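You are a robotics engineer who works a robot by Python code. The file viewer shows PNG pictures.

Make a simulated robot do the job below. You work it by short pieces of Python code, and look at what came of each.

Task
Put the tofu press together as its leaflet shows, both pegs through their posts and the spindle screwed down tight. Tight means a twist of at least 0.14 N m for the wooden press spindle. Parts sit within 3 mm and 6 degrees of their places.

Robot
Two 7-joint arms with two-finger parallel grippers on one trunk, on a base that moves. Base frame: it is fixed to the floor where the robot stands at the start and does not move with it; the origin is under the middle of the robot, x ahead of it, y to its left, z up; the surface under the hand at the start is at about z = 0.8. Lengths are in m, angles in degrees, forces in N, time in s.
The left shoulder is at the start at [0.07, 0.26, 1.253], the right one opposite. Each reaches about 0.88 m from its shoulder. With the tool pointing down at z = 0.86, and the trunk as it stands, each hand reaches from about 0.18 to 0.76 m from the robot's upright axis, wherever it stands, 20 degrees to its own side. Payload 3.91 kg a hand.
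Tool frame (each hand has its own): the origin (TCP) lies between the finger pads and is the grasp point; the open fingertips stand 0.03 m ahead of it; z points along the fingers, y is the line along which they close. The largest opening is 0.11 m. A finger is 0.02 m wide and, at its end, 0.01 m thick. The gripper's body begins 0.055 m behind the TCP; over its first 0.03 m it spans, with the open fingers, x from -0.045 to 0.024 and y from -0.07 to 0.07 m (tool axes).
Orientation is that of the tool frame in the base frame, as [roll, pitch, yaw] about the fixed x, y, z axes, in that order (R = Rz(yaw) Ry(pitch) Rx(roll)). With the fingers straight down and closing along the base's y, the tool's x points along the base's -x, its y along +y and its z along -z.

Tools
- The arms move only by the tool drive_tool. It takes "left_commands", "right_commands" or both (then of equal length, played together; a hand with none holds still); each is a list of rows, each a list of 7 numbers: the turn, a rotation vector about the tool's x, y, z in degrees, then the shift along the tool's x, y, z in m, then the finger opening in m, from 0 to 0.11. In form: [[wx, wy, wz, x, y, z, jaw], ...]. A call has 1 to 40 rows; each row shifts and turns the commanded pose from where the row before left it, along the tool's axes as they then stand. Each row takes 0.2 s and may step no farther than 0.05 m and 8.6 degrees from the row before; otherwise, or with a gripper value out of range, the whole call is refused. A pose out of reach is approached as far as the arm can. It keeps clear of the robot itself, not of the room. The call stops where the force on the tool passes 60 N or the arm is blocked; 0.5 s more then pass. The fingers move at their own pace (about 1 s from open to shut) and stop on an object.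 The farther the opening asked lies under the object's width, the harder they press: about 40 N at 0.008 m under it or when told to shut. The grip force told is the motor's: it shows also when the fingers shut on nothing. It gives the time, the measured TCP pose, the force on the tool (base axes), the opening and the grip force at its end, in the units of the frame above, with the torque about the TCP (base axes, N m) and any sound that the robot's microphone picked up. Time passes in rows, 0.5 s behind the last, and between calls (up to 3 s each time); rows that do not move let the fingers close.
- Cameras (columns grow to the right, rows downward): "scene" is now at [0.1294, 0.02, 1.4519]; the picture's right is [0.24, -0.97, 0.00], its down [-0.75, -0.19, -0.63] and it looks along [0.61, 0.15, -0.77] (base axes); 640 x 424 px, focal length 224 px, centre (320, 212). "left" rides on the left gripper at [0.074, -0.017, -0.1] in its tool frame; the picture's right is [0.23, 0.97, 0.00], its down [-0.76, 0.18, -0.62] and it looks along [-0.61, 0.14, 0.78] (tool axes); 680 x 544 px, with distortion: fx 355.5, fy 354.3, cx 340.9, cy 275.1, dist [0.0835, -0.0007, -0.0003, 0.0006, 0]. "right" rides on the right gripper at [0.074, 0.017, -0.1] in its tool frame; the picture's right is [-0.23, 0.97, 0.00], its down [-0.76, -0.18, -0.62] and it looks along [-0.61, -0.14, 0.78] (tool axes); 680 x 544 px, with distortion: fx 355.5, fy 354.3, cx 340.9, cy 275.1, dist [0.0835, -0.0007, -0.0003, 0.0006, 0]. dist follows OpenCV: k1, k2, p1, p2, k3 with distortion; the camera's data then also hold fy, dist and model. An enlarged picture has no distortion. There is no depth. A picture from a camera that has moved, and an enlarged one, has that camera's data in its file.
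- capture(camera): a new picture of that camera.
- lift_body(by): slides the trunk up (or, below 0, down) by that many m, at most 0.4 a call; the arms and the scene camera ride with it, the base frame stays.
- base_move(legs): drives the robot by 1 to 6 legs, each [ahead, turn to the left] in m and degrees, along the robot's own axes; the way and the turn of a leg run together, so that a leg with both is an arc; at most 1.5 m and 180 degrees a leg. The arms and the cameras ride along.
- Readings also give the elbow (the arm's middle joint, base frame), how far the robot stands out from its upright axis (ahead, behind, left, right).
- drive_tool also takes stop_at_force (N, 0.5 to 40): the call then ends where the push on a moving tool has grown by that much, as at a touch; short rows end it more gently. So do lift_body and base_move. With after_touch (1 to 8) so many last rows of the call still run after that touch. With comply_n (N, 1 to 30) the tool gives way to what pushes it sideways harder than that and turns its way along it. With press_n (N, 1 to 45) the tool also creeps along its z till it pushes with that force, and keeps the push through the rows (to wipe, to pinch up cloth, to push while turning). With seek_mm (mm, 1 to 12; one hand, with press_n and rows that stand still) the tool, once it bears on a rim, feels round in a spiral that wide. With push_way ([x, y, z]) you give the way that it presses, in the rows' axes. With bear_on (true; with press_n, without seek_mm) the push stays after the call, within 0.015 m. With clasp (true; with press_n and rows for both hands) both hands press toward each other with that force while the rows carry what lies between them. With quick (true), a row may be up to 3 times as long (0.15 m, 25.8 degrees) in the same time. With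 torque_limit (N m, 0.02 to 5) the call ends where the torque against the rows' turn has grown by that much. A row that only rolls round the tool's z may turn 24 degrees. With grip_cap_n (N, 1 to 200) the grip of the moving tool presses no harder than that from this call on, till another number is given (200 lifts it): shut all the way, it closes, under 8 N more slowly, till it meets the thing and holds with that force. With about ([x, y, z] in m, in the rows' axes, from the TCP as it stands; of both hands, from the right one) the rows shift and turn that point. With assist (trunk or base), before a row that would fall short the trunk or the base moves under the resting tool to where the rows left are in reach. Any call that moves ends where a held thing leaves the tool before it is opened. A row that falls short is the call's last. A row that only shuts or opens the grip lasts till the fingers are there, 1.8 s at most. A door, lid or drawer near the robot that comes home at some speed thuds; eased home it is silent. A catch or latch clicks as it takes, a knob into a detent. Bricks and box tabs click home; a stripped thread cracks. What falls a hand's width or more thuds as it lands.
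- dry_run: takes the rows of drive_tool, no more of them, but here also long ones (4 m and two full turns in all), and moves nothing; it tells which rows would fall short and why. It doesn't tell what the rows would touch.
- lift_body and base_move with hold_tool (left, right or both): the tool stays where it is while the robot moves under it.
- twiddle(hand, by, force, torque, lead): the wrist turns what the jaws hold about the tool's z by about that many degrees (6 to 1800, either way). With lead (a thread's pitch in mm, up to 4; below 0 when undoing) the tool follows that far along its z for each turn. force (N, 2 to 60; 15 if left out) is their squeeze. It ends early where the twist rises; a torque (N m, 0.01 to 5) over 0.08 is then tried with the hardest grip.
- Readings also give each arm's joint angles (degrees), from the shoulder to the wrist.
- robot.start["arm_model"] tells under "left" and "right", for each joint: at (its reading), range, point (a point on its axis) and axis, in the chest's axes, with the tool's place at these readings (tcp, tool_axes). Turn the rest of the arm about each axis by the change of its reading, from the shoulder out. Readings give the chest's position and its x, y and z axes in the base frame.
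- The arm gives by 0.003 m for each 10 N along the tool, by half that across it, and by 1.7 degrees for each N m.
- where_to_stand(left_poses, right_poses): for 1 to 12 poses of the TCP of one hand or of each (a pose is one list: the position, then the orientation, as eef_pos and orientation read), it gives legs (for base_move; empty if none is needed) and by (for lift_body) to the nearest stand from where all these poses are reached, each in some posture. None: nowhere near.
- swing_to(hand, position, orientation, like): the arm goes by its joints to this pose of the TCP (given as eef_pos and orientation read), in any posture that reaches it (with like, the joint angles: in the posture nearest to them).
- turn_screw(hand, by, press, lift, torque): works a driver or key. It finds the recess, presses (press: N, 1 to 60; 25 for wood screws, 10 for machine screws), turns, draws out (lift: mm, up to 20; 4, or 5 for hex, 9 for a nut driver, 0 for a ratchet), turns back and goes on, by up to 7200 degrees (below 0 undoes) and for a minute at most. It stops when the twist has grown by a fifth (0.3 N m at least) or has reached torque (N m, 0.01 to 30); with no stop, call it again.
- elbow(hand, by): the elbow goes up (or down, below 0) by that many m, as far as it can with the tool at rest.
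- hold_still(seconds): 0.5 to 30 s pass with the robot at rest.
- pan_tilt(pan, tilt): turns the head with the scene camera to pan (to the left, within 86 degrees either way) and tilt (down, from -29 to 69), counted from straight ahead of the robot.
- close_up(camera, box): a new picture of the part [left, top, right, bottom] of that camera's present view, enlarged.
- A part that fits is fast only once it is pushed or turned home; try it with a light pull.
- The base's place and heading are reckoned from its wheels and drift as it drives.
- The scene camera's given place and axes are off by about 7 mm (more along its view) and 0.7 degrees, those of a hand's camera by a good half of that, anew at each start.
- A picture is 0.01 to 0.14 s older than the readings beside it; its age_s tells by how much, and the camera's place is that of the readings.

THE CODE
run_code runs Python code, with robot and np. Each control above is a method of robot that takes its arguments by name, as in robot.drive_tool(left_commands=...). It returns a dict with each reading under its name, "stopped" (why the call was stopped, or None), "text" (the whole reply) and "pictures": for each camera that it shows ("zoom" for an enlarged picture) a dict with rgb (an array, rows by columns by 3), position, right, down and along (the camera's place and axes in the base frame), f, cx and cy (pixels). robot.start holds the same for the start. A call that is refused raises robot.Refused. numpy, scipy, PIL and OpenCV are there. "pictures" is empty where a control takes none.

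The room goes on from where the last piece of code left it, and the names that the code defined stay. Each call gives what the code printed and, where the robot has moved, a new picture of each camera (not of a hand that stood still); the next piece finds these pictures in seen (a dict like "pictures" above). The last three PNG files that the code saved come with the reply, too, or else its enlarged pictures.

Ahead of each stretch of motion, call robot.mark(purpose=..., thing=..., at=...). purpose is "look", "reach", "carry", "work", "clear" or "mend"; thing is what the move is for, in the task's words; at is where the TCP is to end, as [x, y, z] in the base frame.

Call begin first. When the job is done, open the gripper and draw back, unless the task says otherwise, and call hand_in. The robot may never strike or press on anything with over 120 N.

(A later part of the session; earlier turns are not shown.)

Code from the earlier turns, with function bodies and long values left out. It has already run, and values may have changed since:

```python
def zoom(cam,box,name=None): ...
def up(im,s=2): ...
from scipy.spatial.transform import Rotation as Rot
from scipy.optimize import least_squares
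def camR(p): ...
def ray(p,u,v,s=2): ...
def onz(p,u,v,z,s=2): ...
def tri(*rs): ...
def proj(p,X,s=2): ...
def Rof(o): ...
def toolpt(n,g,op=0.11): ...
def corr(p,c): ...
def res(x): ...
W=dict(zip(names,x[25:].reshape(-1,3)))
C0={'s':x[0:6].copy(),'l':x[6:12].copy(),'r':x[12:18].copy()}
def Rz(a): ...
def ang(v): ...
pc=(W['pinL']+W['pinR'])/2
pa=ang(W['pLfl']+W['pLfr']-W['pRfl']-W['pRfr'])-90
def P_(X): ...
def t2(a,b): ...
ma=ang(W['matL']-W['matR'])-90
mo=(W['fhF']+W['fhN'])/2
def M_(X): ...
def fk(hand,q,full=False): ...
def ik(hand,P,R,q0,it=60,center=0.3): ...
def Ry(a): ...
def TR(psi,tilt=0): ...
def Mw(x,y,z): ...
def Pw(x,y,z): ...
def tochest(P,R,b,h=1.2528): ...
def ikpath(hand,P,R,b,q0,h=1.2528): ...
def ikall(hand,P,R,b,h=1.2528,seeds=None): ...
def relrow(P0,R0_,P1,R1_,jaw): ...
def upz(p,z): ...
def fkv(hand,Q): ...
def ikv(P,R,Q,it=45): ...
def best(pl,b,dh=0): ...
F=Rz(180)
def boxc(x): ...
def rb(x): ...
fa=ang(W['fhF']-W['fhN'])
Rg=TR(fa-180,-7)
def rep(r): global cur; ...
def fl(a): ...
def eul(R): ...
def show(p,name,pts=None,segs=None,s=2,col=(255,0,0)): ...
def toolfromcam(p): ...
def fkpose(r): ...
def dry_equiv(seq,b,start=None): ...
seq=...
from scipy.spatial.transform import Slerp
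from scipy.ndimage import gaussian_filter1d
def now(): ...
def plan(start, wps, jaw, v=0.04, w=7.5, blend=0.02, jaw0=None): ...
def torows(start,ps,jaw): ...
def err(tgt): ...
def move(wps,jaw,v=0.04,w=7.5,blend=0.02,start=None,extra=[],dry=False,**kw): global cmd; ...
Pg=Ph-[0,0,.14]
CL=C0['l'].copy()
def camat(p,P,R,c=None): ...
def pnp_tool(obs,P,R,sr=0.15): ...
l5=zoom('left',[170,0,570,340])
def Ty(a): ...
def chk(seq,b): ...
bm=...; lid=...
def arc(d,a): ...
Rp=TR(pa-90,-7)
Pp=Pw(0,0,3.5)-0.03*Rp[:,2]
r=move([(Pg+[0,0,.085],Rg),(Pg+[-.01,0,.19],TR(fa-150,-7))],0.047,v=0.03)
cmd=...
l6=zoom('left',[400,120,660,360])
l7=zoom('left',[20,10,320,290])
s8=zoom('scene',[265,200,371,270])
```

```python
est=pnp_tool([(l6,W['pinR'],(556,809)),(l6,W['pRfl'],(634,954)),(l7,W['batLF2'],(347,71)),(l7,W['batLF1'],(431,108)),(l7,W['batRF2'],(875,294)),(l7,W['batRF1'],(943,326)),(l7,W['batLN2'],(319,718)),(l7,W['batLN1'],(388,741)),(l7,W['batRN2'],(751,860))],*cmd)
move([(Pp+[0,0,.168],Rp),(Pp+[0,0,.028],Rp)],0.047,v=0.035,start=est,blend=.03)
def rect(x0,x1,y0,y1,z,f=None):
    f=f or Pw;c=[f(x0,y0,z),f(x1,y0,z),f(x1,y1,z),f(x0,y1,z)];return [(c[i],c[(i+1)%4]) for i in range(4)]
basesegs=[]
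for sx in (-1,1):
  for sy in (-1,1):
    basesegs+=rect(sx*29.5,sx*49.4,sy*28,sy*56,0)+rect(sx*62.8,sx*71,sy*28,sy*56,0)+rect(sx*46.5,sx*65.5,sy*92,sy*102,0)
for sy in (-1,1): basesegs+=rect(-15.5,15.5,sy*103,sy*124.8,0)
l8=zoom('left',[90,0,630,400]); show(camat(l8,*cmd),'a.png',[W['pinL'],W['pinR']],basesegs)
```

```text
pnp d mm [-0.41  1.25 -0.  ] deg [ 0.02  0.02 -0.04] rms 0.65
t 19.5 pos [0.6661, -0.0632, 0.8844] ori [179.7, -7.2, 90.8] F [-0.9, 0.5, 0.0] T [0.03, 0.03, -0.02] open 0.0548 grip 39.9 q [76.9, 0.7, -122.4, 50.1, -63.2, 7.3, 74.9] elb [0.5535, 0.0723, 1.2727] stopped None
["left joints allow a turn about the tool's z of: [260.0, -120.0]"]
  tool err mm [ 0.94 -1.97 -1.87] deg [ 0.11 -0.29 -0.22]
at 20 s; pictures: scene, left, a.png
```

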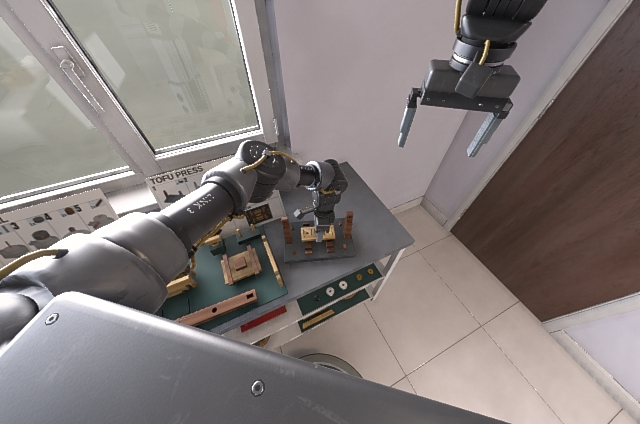

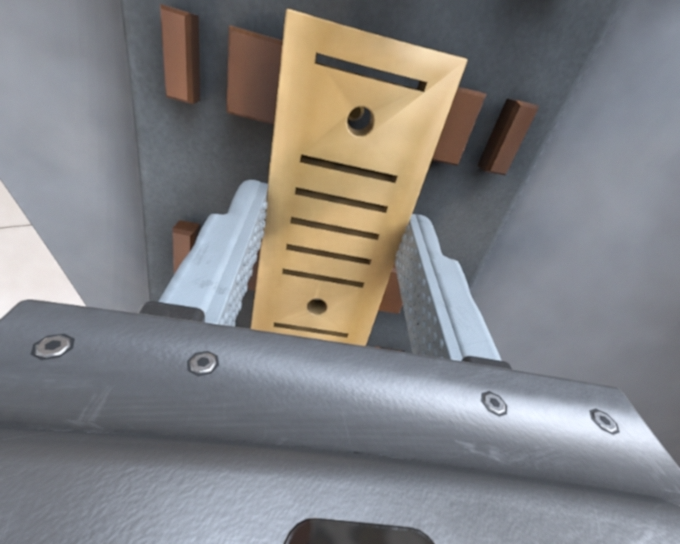

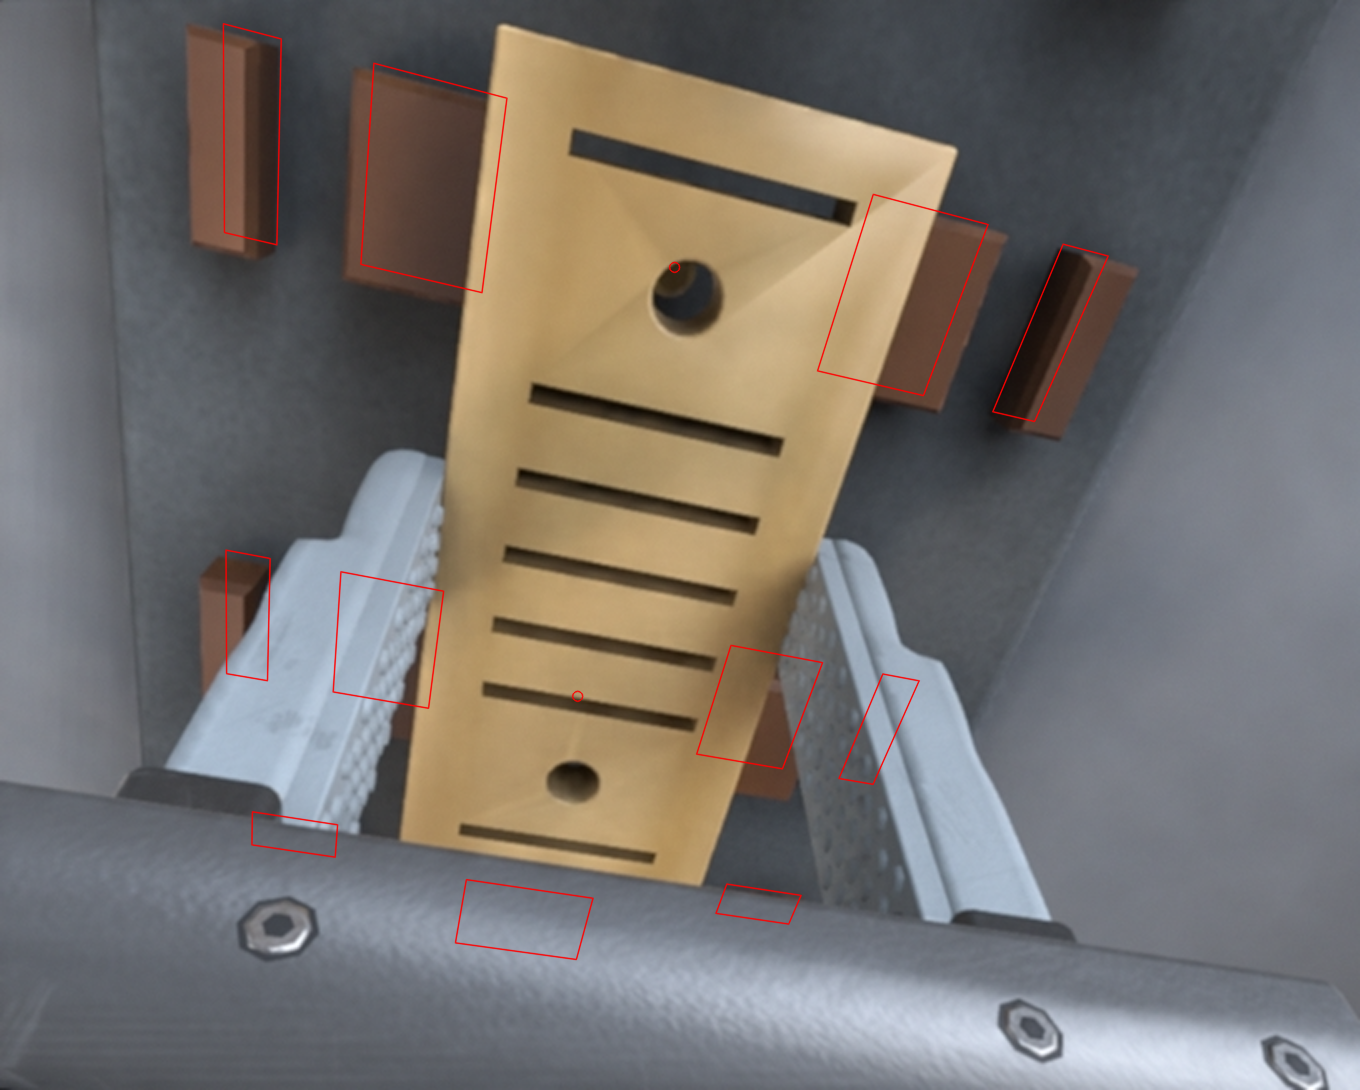

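```python
l9=zoom('left',[145,0,395,200]); show(l9,'a.png')
l10=zoom('left',[420,70,570,190]); show(l10,'b.png')
s9=zoom('scene',[270,200,366,264]); show(s9,'c.png')
```

```text
at 20 s; pictures: a.png, b.png, c.png
```

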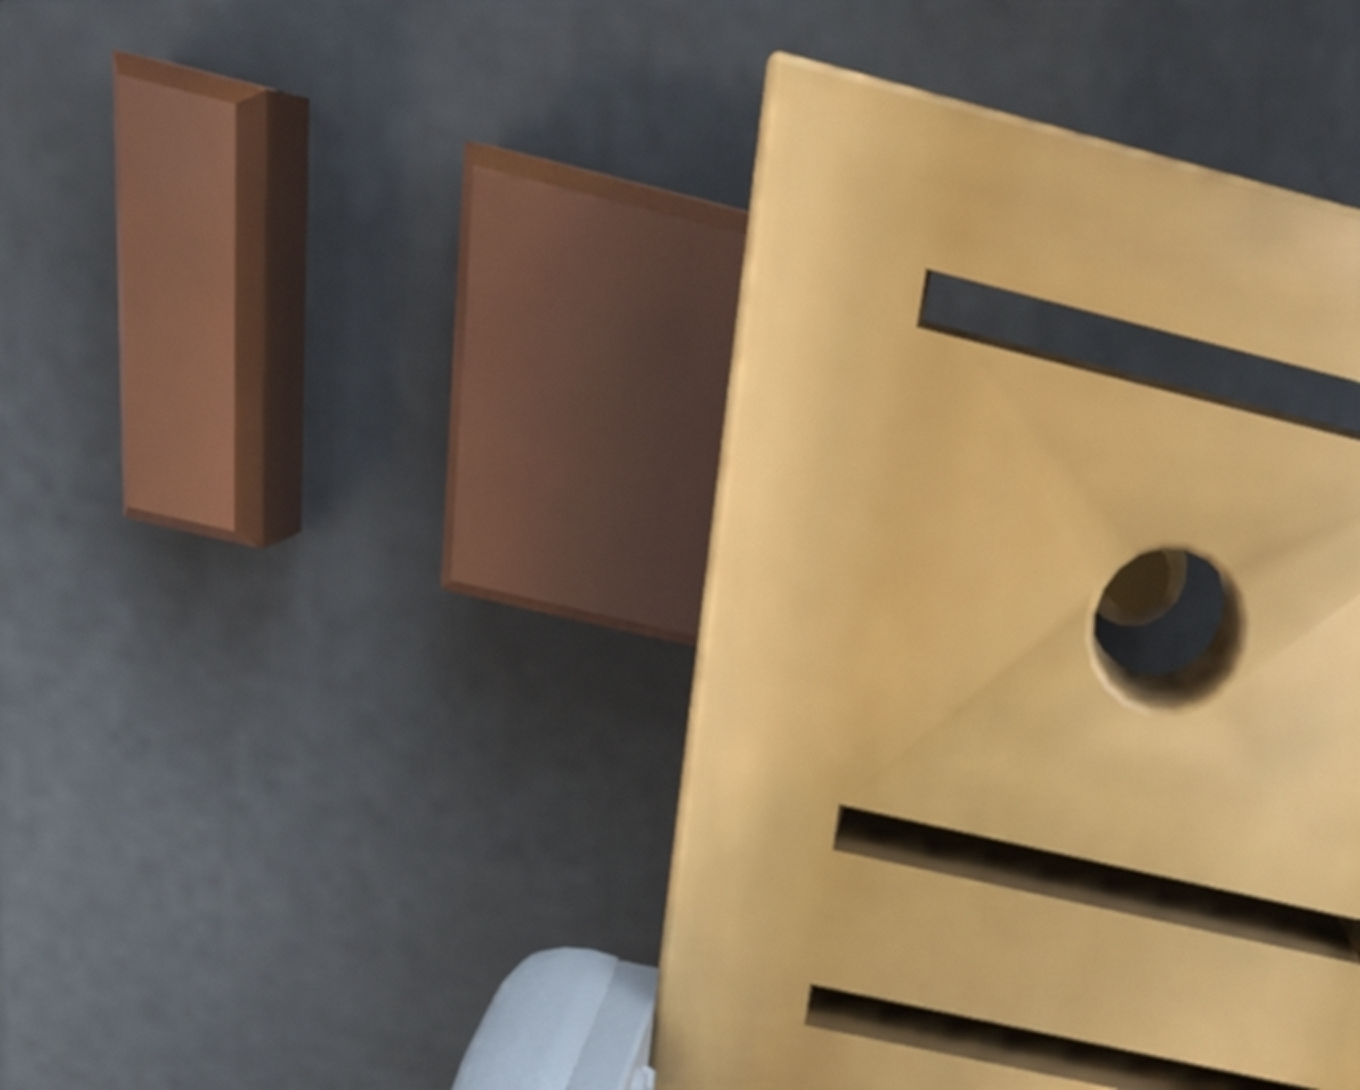

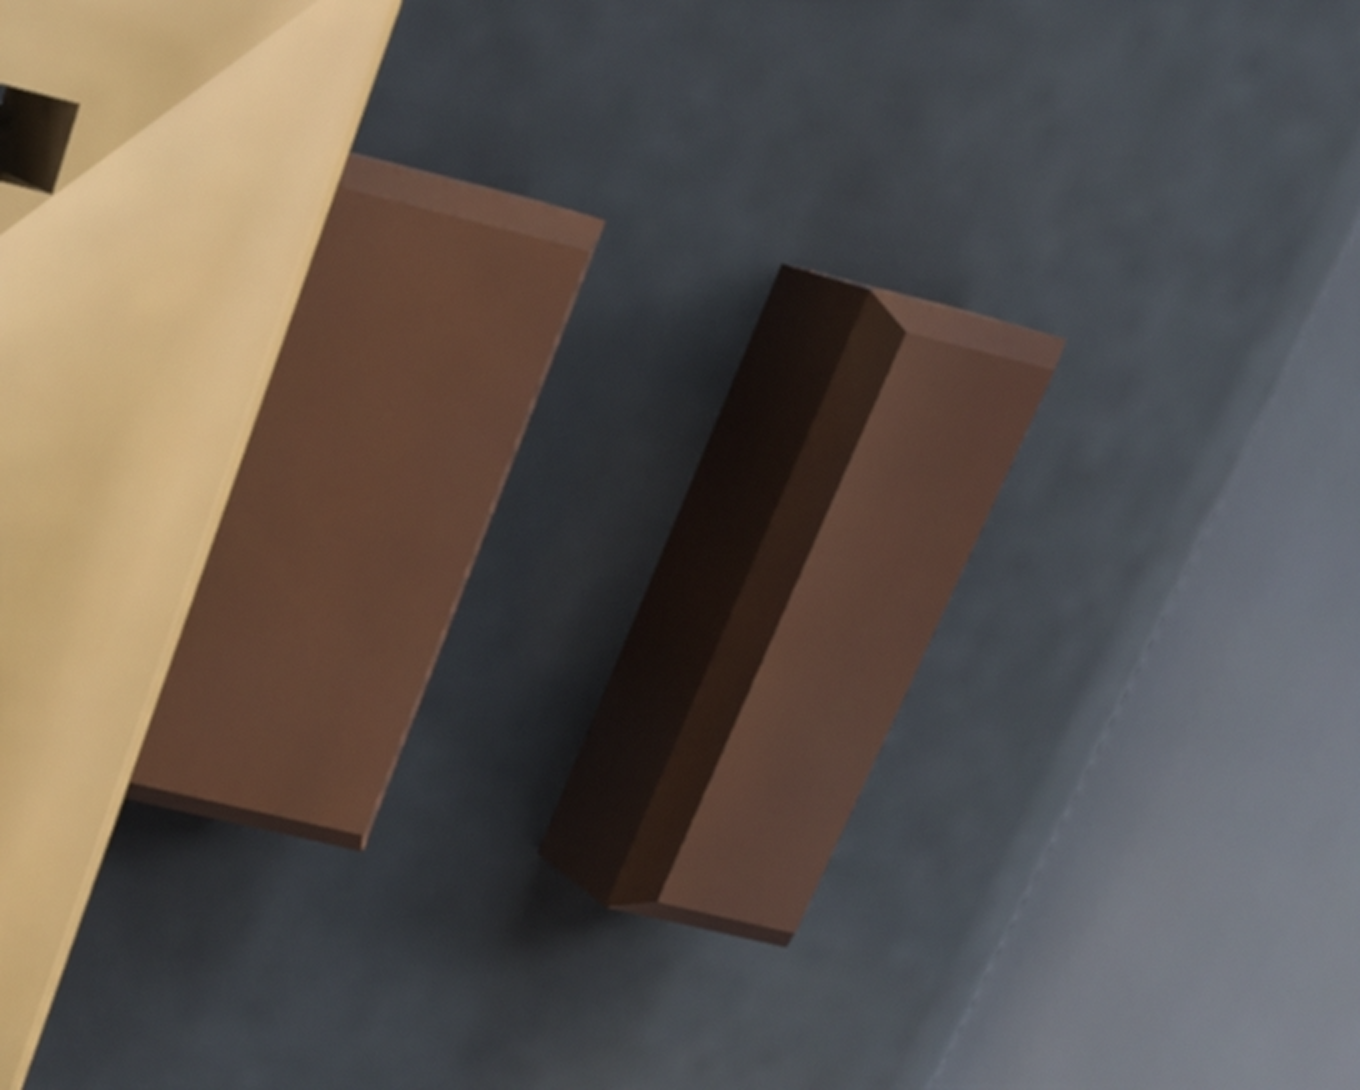

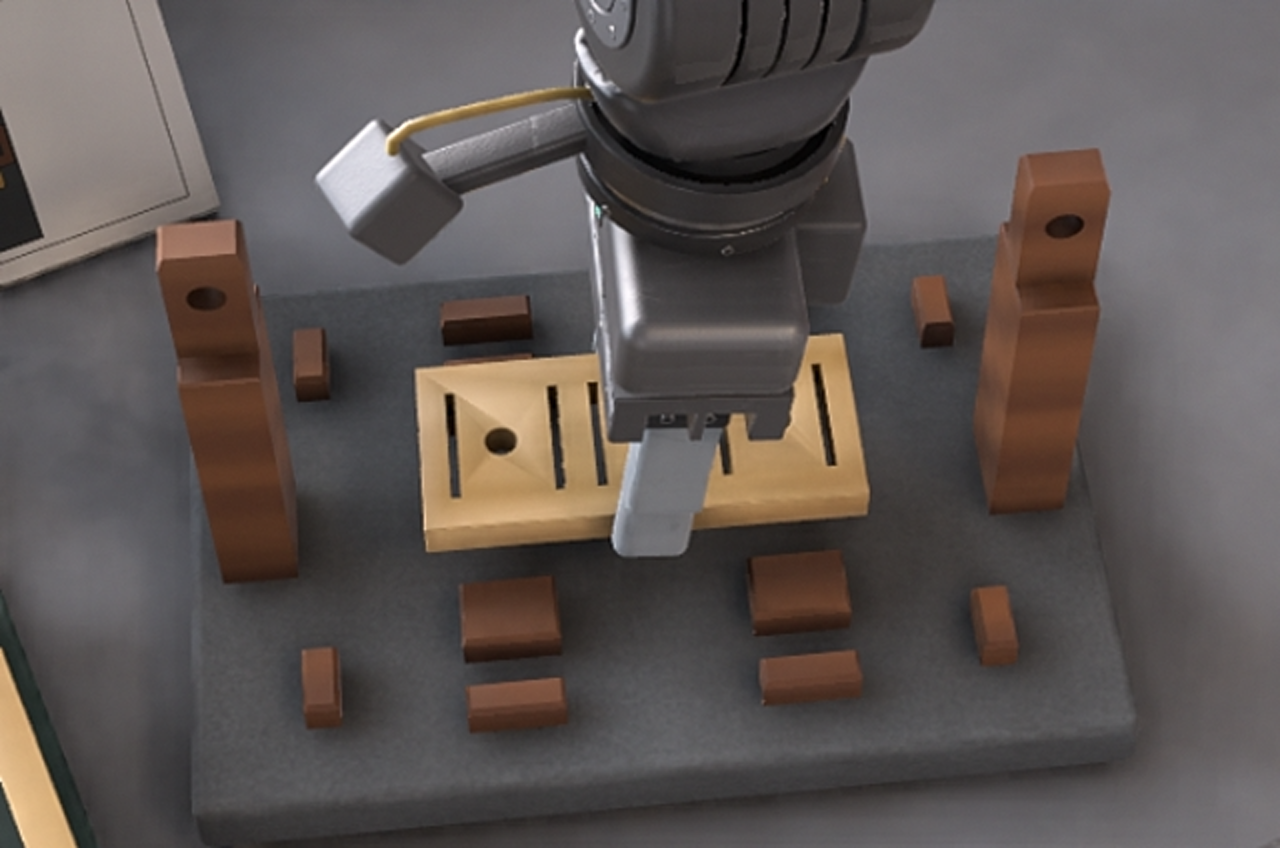

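```python
def pm(k,d):
    a,b,c,y0,y1,h=d
    return dict(a=a,b=b,c=c)[k[1]]*(1 if k[0]=='+' else -1),(y0 if k[3]=='0' else y1)*(1 if k[2]=='+' else -1),(h if k[4]=='h' else 0)
ol=[(l9,'-c+1h',114,51),(l9,'-b+1h',270,89),(l9,'-b+0h',260,548),(l9,'-c+0h',123,518),(l9,'-b+10',309,98),(l9,'-b+00',302,531),(l9,'-a+1h',466,141),(l9,'-a+0h',442,588),
(l10,'+a+1h',606,220),(l10,'+a+0h',363,852),(l10,'+b+10',782,264),(l10,'+b+1h',871,290),(l10,'+c+1h',1066,340),(l10,'+c+0h',787,947),(l10,'+b+0h',609,907),(l10,'+b+00',540,850),(l8,'-b-00',269,565),(l8,'-c-00',222,557)]
os_=[('-c+10',472,732),('-c+00',567,723),('-c-00',766,705),('-c-10',860,696),('-a+10',466,662),('-a+00',561,654),('-a-00',754,635),('-a-10',850,627),('+b+10',445,344),('+b+00',533,339)]
osx=[((-15.5,124.8,0),222,583),((-15.5,103,0),297,577),((-15.5,-103,0),991,513),((-15.5,-124.8,0),1062,508),((-6.6,113.8,128.5),206,298),((-6.6,-113.8,128.5),1064,226)]
bl=[(l5,(-1,1,1),419,22),(l5,(1,1,1),996,181),(l5,'h+',656,371),(l5,'h-',511,980)]
bs=[((1,1,1),416,370),((1,-1,1),843,334),((-1,-1,1),869,494),((-1,1,1),424,528),((-1,1,0),428,551),((-1,-1,0),868,515),('h+',501,441)]
d0=np.array([49.4,62.8,71,28,56,8]);b0=np.array([28,63.2,12])
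def bp(k,b): return (np.array([0,39.9*(1 if k[1]=='+' else -1),b[2]]) if isinstance(k,str) else np.array(k)*b)
def f(x):
    P=cmd[0]+x[:3]/1000;R=Rot.from_rotvec(np.radians(x[3:6])).as_matrix()@cmd[1];d=x[6:12];b=x[12:15]
    Rb=Rot.from_rotvec(np.radians(x[18:21])).as_matrix();S=corr(s9,C0['s']+np.r_[np.radians(x[21:24]),x[24:27]/1000]);r=[]
    for p,k,u,v in ol: r+=list((proj(camat(p,P,R),Pw(*pm(k,d)))[0]-[u,v])/2)
    for k,u,v in os_: r+=list((proj(S,Pw(*pm(k,d)))[0]-[u,v])/1.2)
    for k,u,v in osx: r+=list((proj(S,Pw(*k))[0]-[u,v])/1.2)
    for p,k,u,v in bl: r+=list((proj(camat(p,P,R),Pw(*(x[15:18]+Rb@bp(k,b))))[0]-[u,v])/2)
    for k,u,v in bs: r+=list((proj(S,Pw(*(x[15:18]+Rb@bp(k,b))))[0]-[u,v])/1.2)
    return np.r_[r,x[:3]/3,x[3:6]/.3,(d-d0)/[.5,.5,.5,.5,.5,3],(b-b0)/.3,x[21:24]/.2,x[24:27]/2,x[18:21]/.5]
so=least_squares(f,np.r_[np.zeros(6),d0,b0,0,0,28,np.zeros(9)]);x=so.x
print('tool',x[:6],'cleat',x[6:12],'board dims',x[12:15],'board pose',x[15:21],'scene',x[21:]);print(np.sqrt(np.mean(so.fun**2)),np.abs(so.fun).max())
print(np.sqrt(np.diag(np.linalg.inv(so.jac.T@so.jac)))[15:21])
```

```text
tool [ 0.0443  0.3952 -1.4591  0.1448 -0.1972 -0.1798] cleat [49.3044 62.0939 71.5685 27.9388 55.7327  9.7556] board dims [27.7134 63.3007 11.909 ] board pose [ 0.0146  0.4941 26.1093  0.2965  0.3055 -0.248 ] scene [-0.0316 -0.0585 -0.1074 -0.8807 -0.3099  0.2353]
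0.6435873671079395 2.041971714670865
[0.1963 0.1252 0.4017 0.2472 0.4242 0.1192]
at 20 s; pictures: none, as the robot has not moved
```

```python
DC=x[6:12].copy()
est=(cmd[0]+Rz(pa)@np.array([0,.45,-1.7])/1000,Rot.from_rotvec(np.radians([.15,-.1,-.22])).as_matrix()@cmd[1])
r=move([(Pp+[0,0,.016],Rp),(Pp+[0,0,-.002],Rp)],0.047,v=0.004,start=est,blend=0,stop_at_force=6)
s10=zoom('scene',[270,200,366,264]); show(s10,'c.png')
l11=zoom('left',[90,0,630,400]); show(camat(l11,Pp,Rp),'a.png',[W['pinL'],W['pinR']],basesegs)
```

```text
t 21.8 pos [0.6655, -0.065, 0.8599] ori [179.9, -7.0, 91.4] F [-0.7, 1.9, 1.5] T [0.15, 0.04, 0.0] open 0.0548 grip 39.8 q [73.4, -1.7, -124.1, 42.9, -61.2, 9.0, 72.5] elb [0.5437, 0.0607, 1.2516] stopped None
["left joints allow a turn about the tool's z of: [260.0, -280.0]"]
  tool err mm [-1.62 -2.93  2.82] deg [-0.12 -0.13  0.29]
at 22 s; pictures: scene, left, c.png, a.png
```

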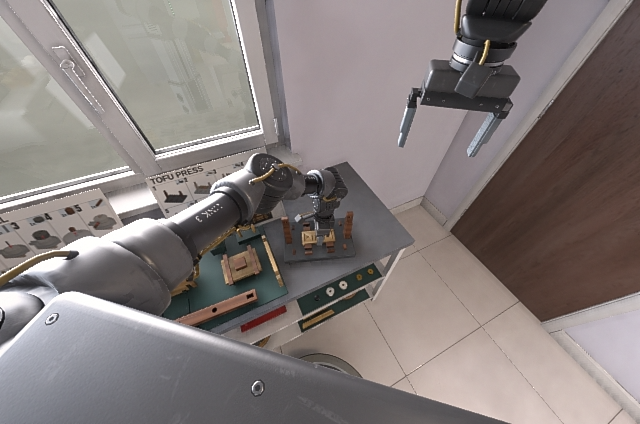

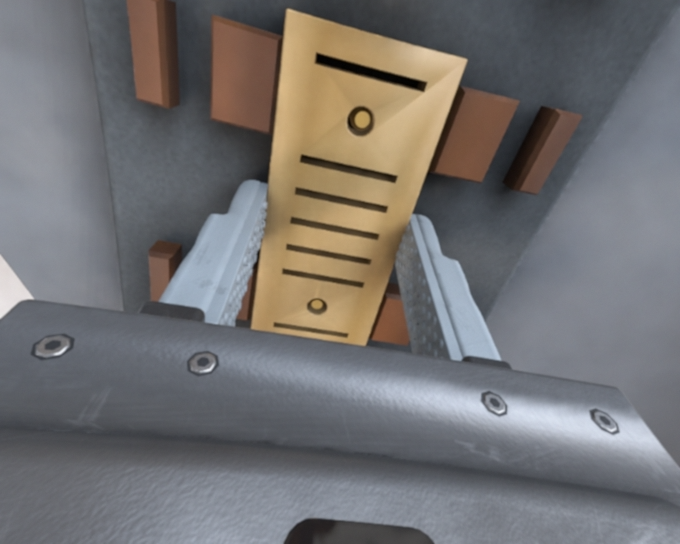

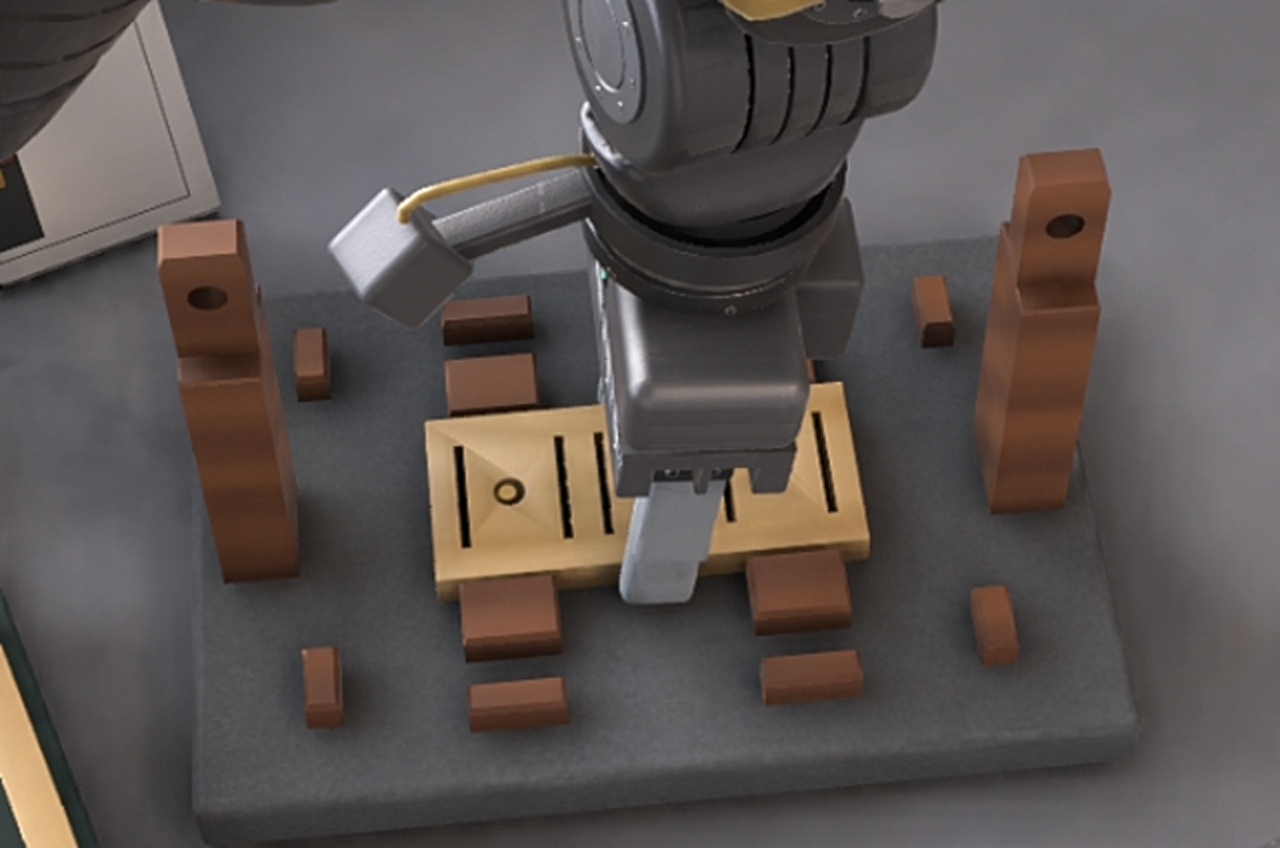

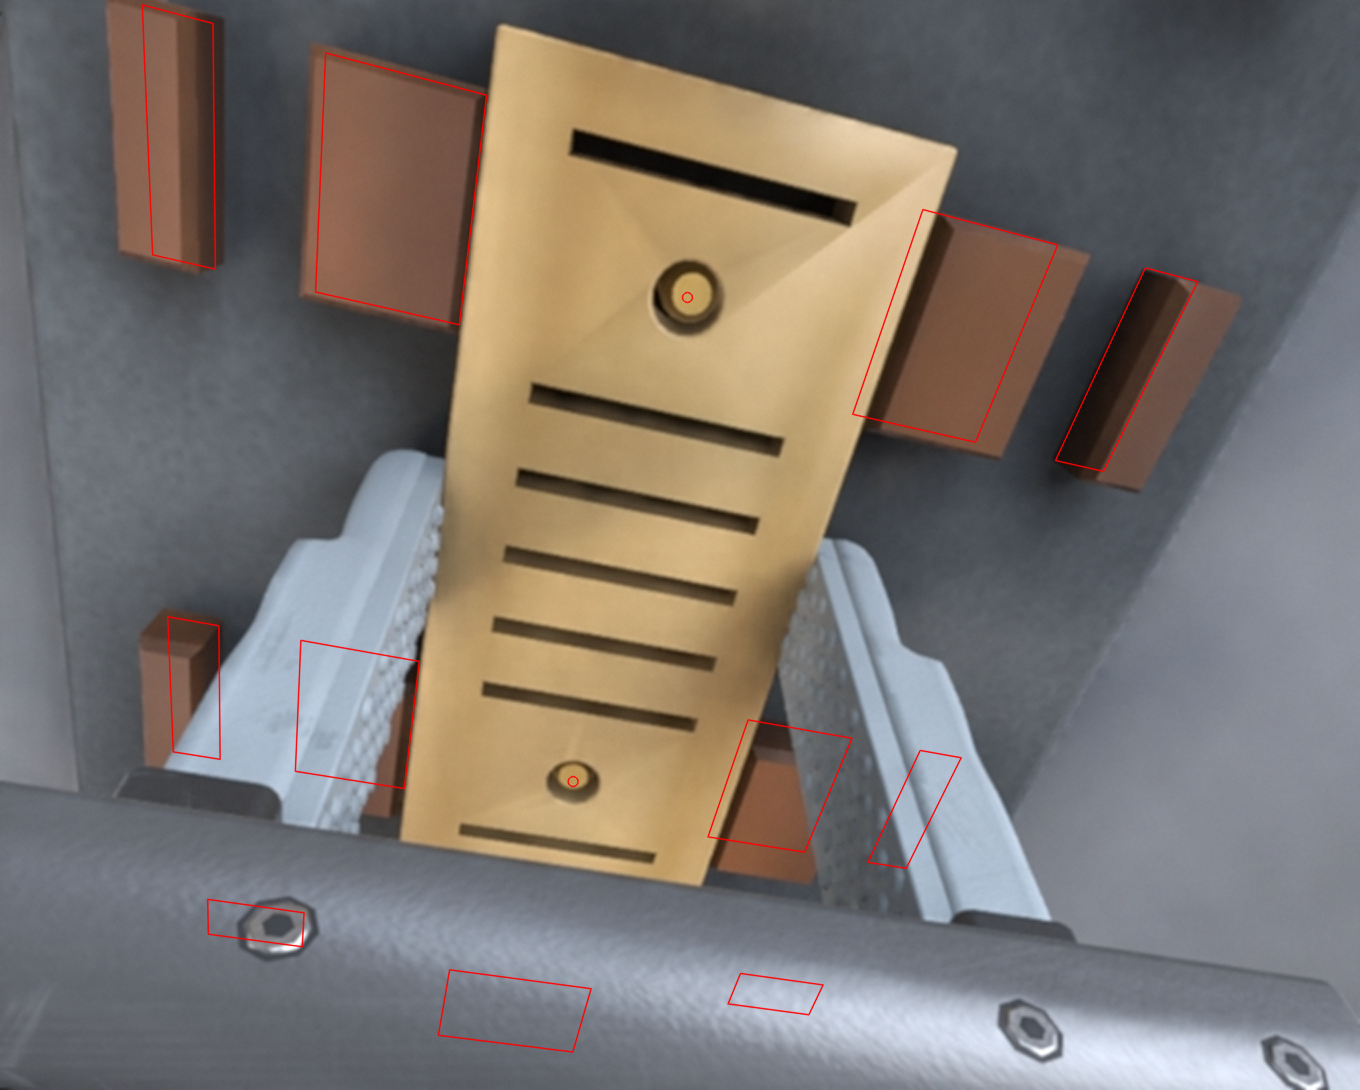

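```python
import inspect
def speeds(n):
    up_=np.minimum(1,np.arange(1,n+1)*0.36); tail=np.array([.04,.16,.38,.68]+[1]*100)[:n][::-1]
    return np.minimum(up_,tail)
def plan(start,wps,jaw,v=0.04,w=7.5,blend=0.02):
    Ps=[start[0]]+[p for p,_ in wps];Rs=[start[1]]+[r for _,r in wps];dP=[];dq=[]
    for i in range(len(wps)):
        a=np.degrees(Rot.from_matrix(Rs[i].T@Rs[i+1]).magnitude());n=max(int(50*max(np.linalg.norm(Ps[i+1]-Ps[i])/v,a/w)),2)
        t=np.arange(n)/n;dP+=list(Ps[i]+t[:,None]*(Ps[i+1]-Ps[i]));dq+=list(Slerp([0,1],Rot.from_matrix([Rs[i],Rs[i+1]]))(t).as_quat())
    dP.append(Ps[-1]);dq.append(Rot.from_matrix(Rs[-1]).as_quat());dP=np.array(dP);dq=np.array(dq)
    for i in range(1,len(dq)):
        if dq[i]@dq[i-1]<0: dq[i]*=-1
    X=np.c_[dP,dq]
    if len(wps)>1 and blend>0:
        sg=50*blend/v/2;k=min(int(4*sg)+1,len(X)-1)
        X=gaussian_filter1d(np.vstack([2*X[0]-X[k:0:-1],X,2*X[-1]-X[::-1][1:k+1]]),sg,axis=0,mode='nearest')[k:-k]
    L=(len(X)-1)/50;n=1
    while speeds(n).sum()<L: n+=1
    sp=speeds(n);s=np.cumsum(sp)/sp.sum()*(len(X)-1)
    Y=np.array([np.interp(s,np.arange(len(X)),X[:,j]) for j in range(7)]).T
    out=[(y[:3],Rot.from_quat(y[3:]).as_matrix()) for y in Y];out[-1]=wps[-1]
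    return out
def jaws(o,n=1,**kw): return rep(robot.drive_tool(left_commands=[[0,0,0,0,0,0,o]]*n,**kw))
def rv(*a): return Rot.from_rotvec(np.radians(a)).as_matrix()
cmd=(Pp+Rz(pa)@np.array([0,-.45,-.3])/1000,rv(-.15,.1,.22)@Rp)
robot.mark(purpose='clear',thing='floor board',at=fl(Pp+[0,0,.05]))
jaws(0.064)
Gw=(Mw(-41,-212.9,75),TR(ma-180))
robot.mark(purpose='reach',thing='first long wall',at=fl(Gw[0]))
move([(Pp+[0,0,.06],Rp),(Pw(-20,20,200),TR(pa-100,-5)),(Gw[0]+[0,-.02,.14],Gw[1]),(Gw[0]+[0,0,.04],Gw[1])],lambda i,n:0.064 if i<4 else 0.032,blend=.04)
def box(x0,x1,y0,y1,z0,z1,f):
    a=rect(x0,x1,y0,y1,z0,f);b=rect(x0,x1,y0,y1,z1,f);return a+b+[(p[0],q[0]) for p,q in zip(a,b)]
def lwall(f):
    s=[]
    for a,b in [(-90.6,-79),(-62.3,62.3),(79,90.6)]: s+=rect(a,b,-5.8,5.8,70,f)
    return s+rect(-90.6,90.6,-5.8,5.8,0,f)
l12=zoom('left',[90,0,630,400]); show(camat(l12,*cmd),'a.png',list(W.values()),lwall(lambda x,y,z:Mw(x-41,y-212.9,z)))
```

```text
t 22.5 pos [0.6655, -0.0669, 0.858] ori [179.9, -7.0, 91.4] F [-0.4, -0.3, 0.2] T [0.02, -0.02, 0.0] open 0.0637 grip 0.1 q [73.2, -2.0, -124.3, 42.2, -61.1, 9.3, 72.3] elb [0.5449, 0.0623, 1.2467] stopped None
["left joints allow a turn about the tool's z of: [260.0, -280.0]"]
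t 26.5 pos [0.5752, 0.114, 0.9219] ori [180.0, -0.1, 20.4] F [-0.1, -0.4, -0.2] T [0.01, 0.01, 0.02] open 0.0318 grip 0.2 q [83.4, 37.1, -122.4, 106.4, -56.1, -14.9, 15.7] elb [0.5804, 0.3066, 1.318] stopped None
["left joints allow a turn about the tool's z of: [190.0, -160.0]"]
  tool err mm [ 0.49 -0.82 -1.51] deg [-0.08 -0.06 -0.2 ]
at 27 s; pictures: scene, left, a.png
```

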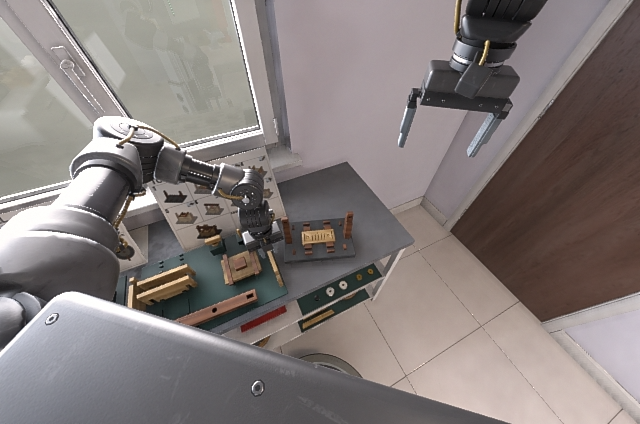

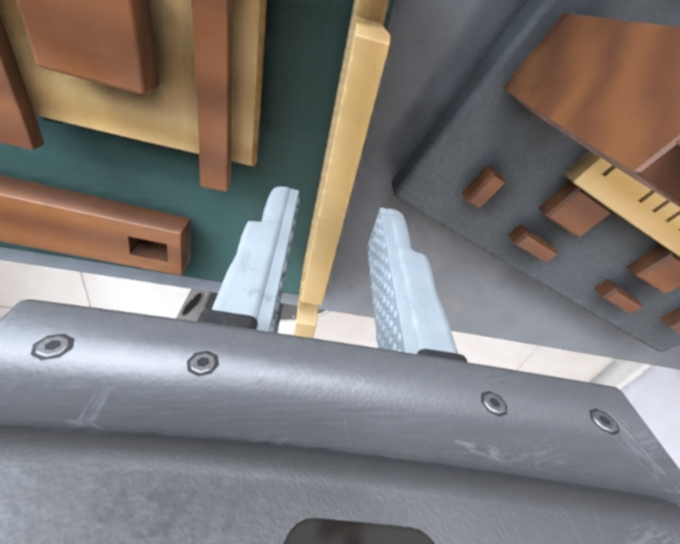

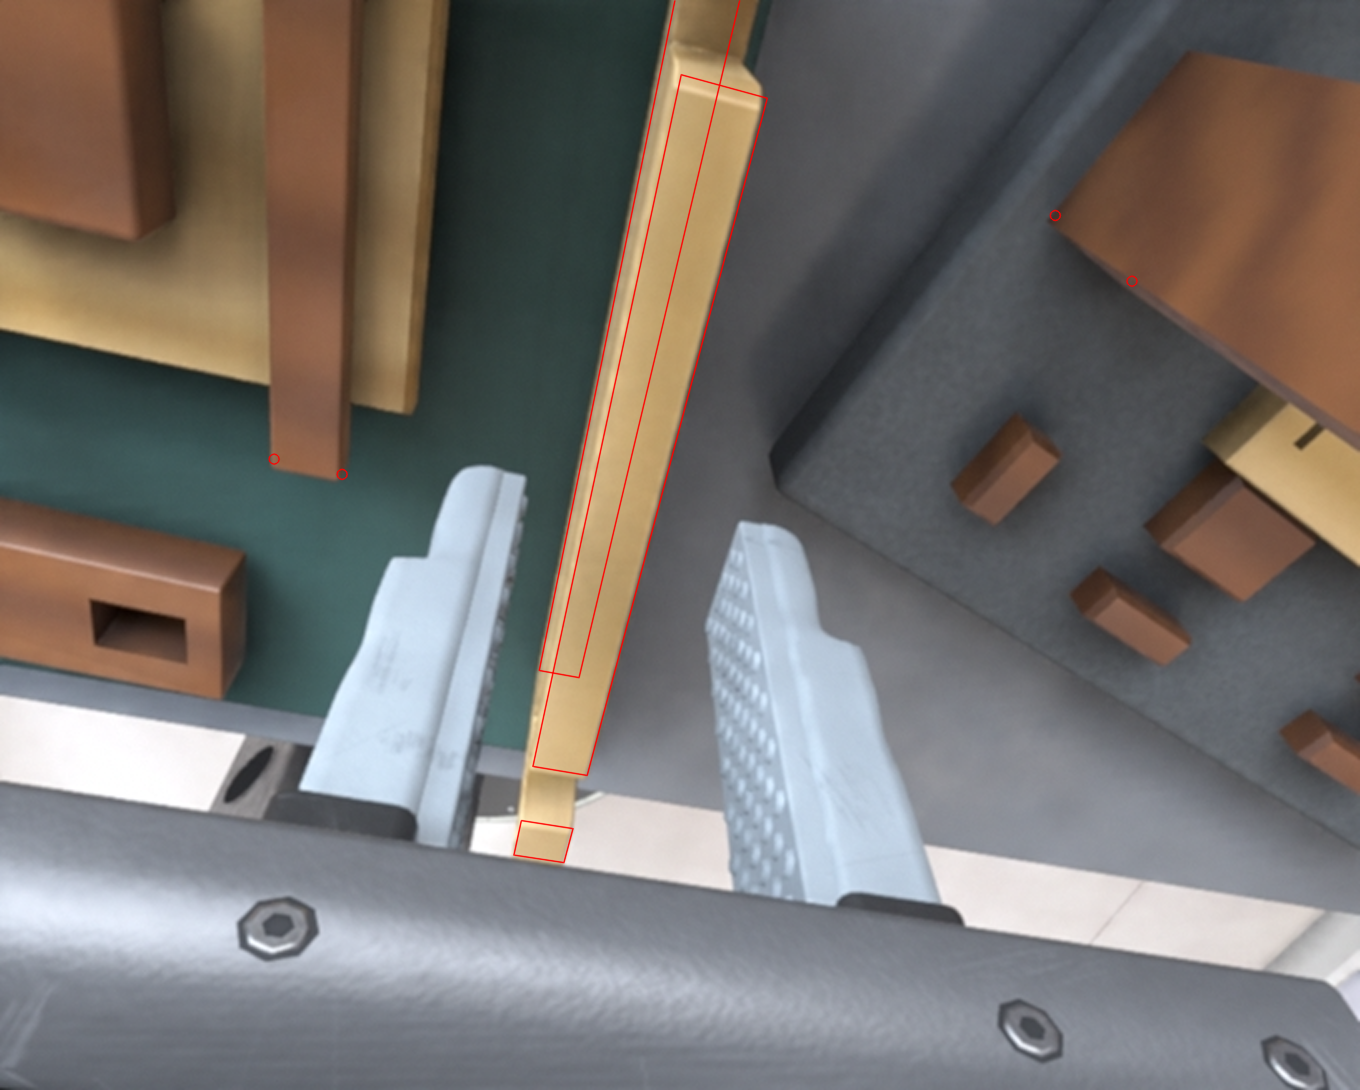

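```python
fw=lambda x,y,z:Mw(x-41,y-212.9,z)
est=pnp_tool([(l12,fw(62.3,5.8,70),(676,87)),(l12,fw(62.3,-5.8,70),(762,110)),(l12,fw(-62.3,5.8,70),(531,768)),(l12,fw(-62.3,-5.8,70),(586,777)),(l12,W['batRN2'],(271,467)),(l12,W['batRN1'],(339,480)),(l12,W['pLfl'],(1053,220))],*cmd)
r=move([Gw],0.028,v=0.015,start=est)
jaws(0.003)
l13=zoom('left',[150,0,570,360]); show(camat(l13,*cmd),'a.png',list(W.values()),lwall(fw))
```

```text
pnp d mm [1.39 0.27 0.  ] deg [-0.09  0.09 -0.07] rms 1.51
t 28.0 pos [0.5733, 0.1118, 0.8826] ori [-179.9, -0.1, 20.4] F [-0.1, 0.2, -0.9] T [-0.01, 0.0, 0.0] open 0.0275 grip 0.0 q [78.2, 35.5, -122.7, 101.0, -52.4, -16.5, 12.1] elb [0.5773, 0.2968, 1.2916] stopped None
["left joints allow a turn about the tool's z of: [190.0, -170.0]"]
  tool err mm [-2.27 -2.53 -0.79] deg [ 0.03  0.03 -0.19]
t 28.8 pos [0.5735, 0.1117, 0.8824] ori [180.0, -0.1, 20.3] F [-0.5, -0.7, -0.1] T [0.01, -0.01, -0.02] open 0.0117 grip 31.3 q [78.2, 35.5, -122.7, 100.9, -52.4, -16.5, 12.0] elb [0.5773, 0.2968, 1.2916] stopped None
["left joints allow a turn about the tool's z of: [190.0, -170.0]"]
at 29 s; pictures: scene, left, a.png
```

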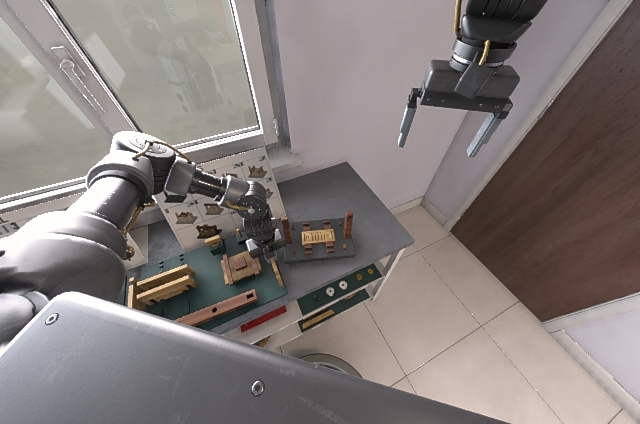

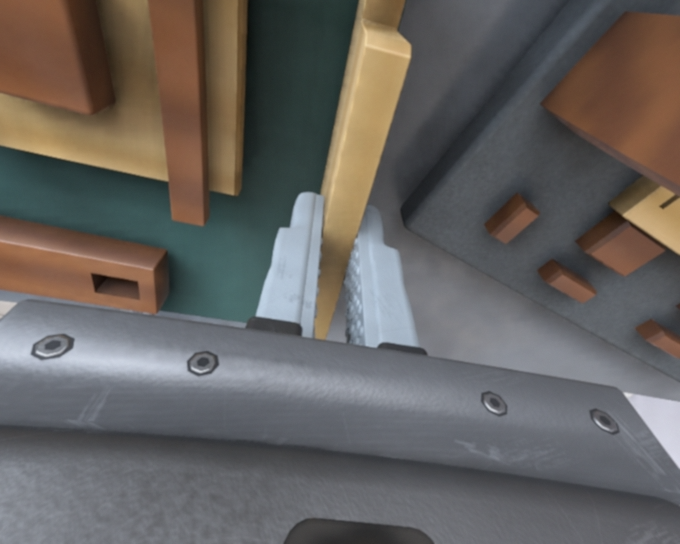

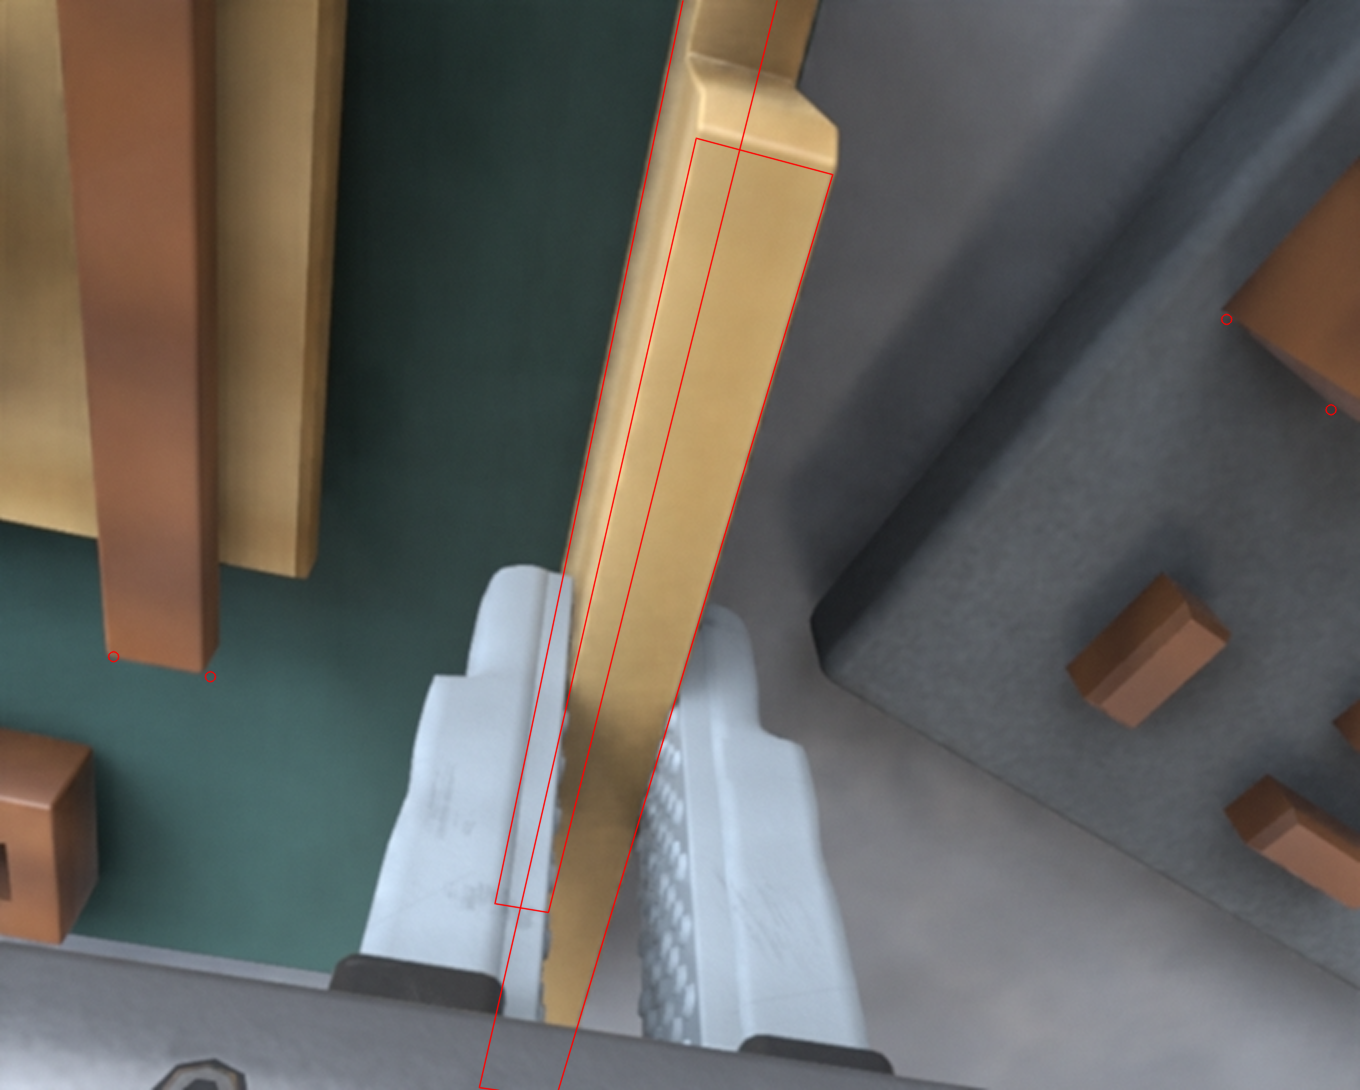

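```python
def boxpts(x0,x1,y0,y1,z0,z1,s=6):
    g=np.meshgrid(*[np.linspace(a,b,max(2,int(abs(b-a)/s)+1)) for a,b in ((x0,x1),(y0,y1),(z0,z1))]);return np.stack([a.ravel() for a in g],1)/1000
def handpts(op):
    h=op*500
    return np.vstack([boxpts(-10,10,s*h,s*(h+10),2,30,4) for s in (1,-1)]+[boxpts(-10,10,s*h,s*(h+15),-42,2,4) for s in (1,-1)]+[boxpts(-12,12,s*h,s*(h+18),-55,-42,4) for s in (1,-1)]+[boxpts(-24,24,-56,56,-110,-55),boxpts(-46,-24,-30,30,-120,-70),boxpts(60,108,-36,2,-132,-92),boxpts(-40,40,-40,40,-230,-110,12)])
OBS={'postL':(-15.5,15.5,103,125,0,103),'postR':(-15.5,15.5,-125,-103,0,103),'tenL':(-6.7,6.7,103,125,103,146),'tenR':(-6.7,6.7,-125,-103,103,146)}
def clear(wps,pts,start=None,v=.04,w=7.5,blend=.02,obs=None):
    s=start or cmd;ps=plan(s,wps,0,v/4,w/4,blend);out={}
    for P,R in ps:
        X=((P+pts@R.T)-pc)@Rz(pa)*1000
        for n,b in (obs or OBS).items():
            lo,hi=np.array(b[0::2]),np.array(b[1::2]);d=np.linalg.norm(np.maximum(0,np.maximum(lo-X,X-hi)),axis=1).min();out[n]=round(min(out.get(n,1e9),float(d)),1)
        Y=((P+pts@R.T)-mo)@Rz(ma)*1000;m=(Y[:,1]>-380)&(Y[:,2]<300)
        if m.any(): out['leaflet']=round(min(out.get('leaflet',1e9),float(((160+Y[m,2]*.577-Y[m,0])*.866).min())),1)
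    return out
wallpts=boxpts(-91,91,-6,6,5,75)
Tw=(Pw(55.7,0,75),TR(pa-90))
wps=[(Gw[0]+[0,0,.09],Gw[1]),(Gw[0]+[0,0,.19],TR(ma-165)),(Tw[0]+[0,0,.172],Tw[1]),(Tw[0]+[0,0,.026],Tw[1])]
print(clear(wps,np.vstack([wallpts,handpts(.012)]),blend=.035))
```

```text
{'postL': 34.8, 'postR': 36.2, 'tenL': 26.1, 'tenR': 44.3, 'leaflet': 97.1}
at 29 s; pictures: none, as the robot has not moved
```

```python
robot.mark(purpose='carry',thing='first long wall into the far cleats',at=fl(Tw[0]))
move(wps,0.002,blend=.035)
basesegs=[]
for sx in (-1,1):
  for sy in (-1,1):
    basesegs+=rect(sx*29.3,sx*49.3,sy*27.9,sy*55.75,9.8)+rect(sx*62.1,sx*71.55,sy*27.9,sy*55.75,9.8)+rect(sx*45.9,sx*65.6,sy*92,sy*101.6,9.8)
for sy in (-1,1): basesegs+=rect(-15.5,15.5,sy*103,sy*124.8,0)
ft=lambda x,y,z: cmd[0]+cmd[1]@np.array([x,-y,75-z])/1000
l14=zoom('left',[0,0,500,380]); show(camat(l14,*cmd),'a.png',[W['pinL'],W['pinR']],basesegs+lwall(ft))
Sfix=corr(s9,C0['s']+np.r_[np.radians(x[21:24]),x[24:27]/1000])
def sfix(p):
    q=dict(p)
    for k in ('position','right','down','along'): q[k]=Sfix[k]
    return q
s11=zoom('scene',[265,192,371,262]); show(sfix(s11),'c.png',None,basesegs+lwall(ft))
```

```text
t 30.0 pos [0.5731, 0.1135, 0.9952] ori [180.0, -0.1, 24.6] F [-0.3, -0.1, 0.5] T [0.02, -0.01, 0.03] open 0.0 grip 28.7 q [91.9, 39.7, -119.5, 115.2, -63.4, -10.4, 26.3] elb [0.5817, 0.3228, 1.3702] stopped stopped in row 4 (left hand): the held thing left the tool; the commanded pose is now the measured one
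["left joints allow a turn about the tool's z of: [200.0, -150.0]", 'stopped in row 4 (left hand): the held thing left the tool; the commanded pose is now the measured one']
  tool err mm [-148.91  170.34   68.81] deg [ -0.1   -0.01 -66.46]
at 30 s; pictures: scene, left, a.png, c.png
```

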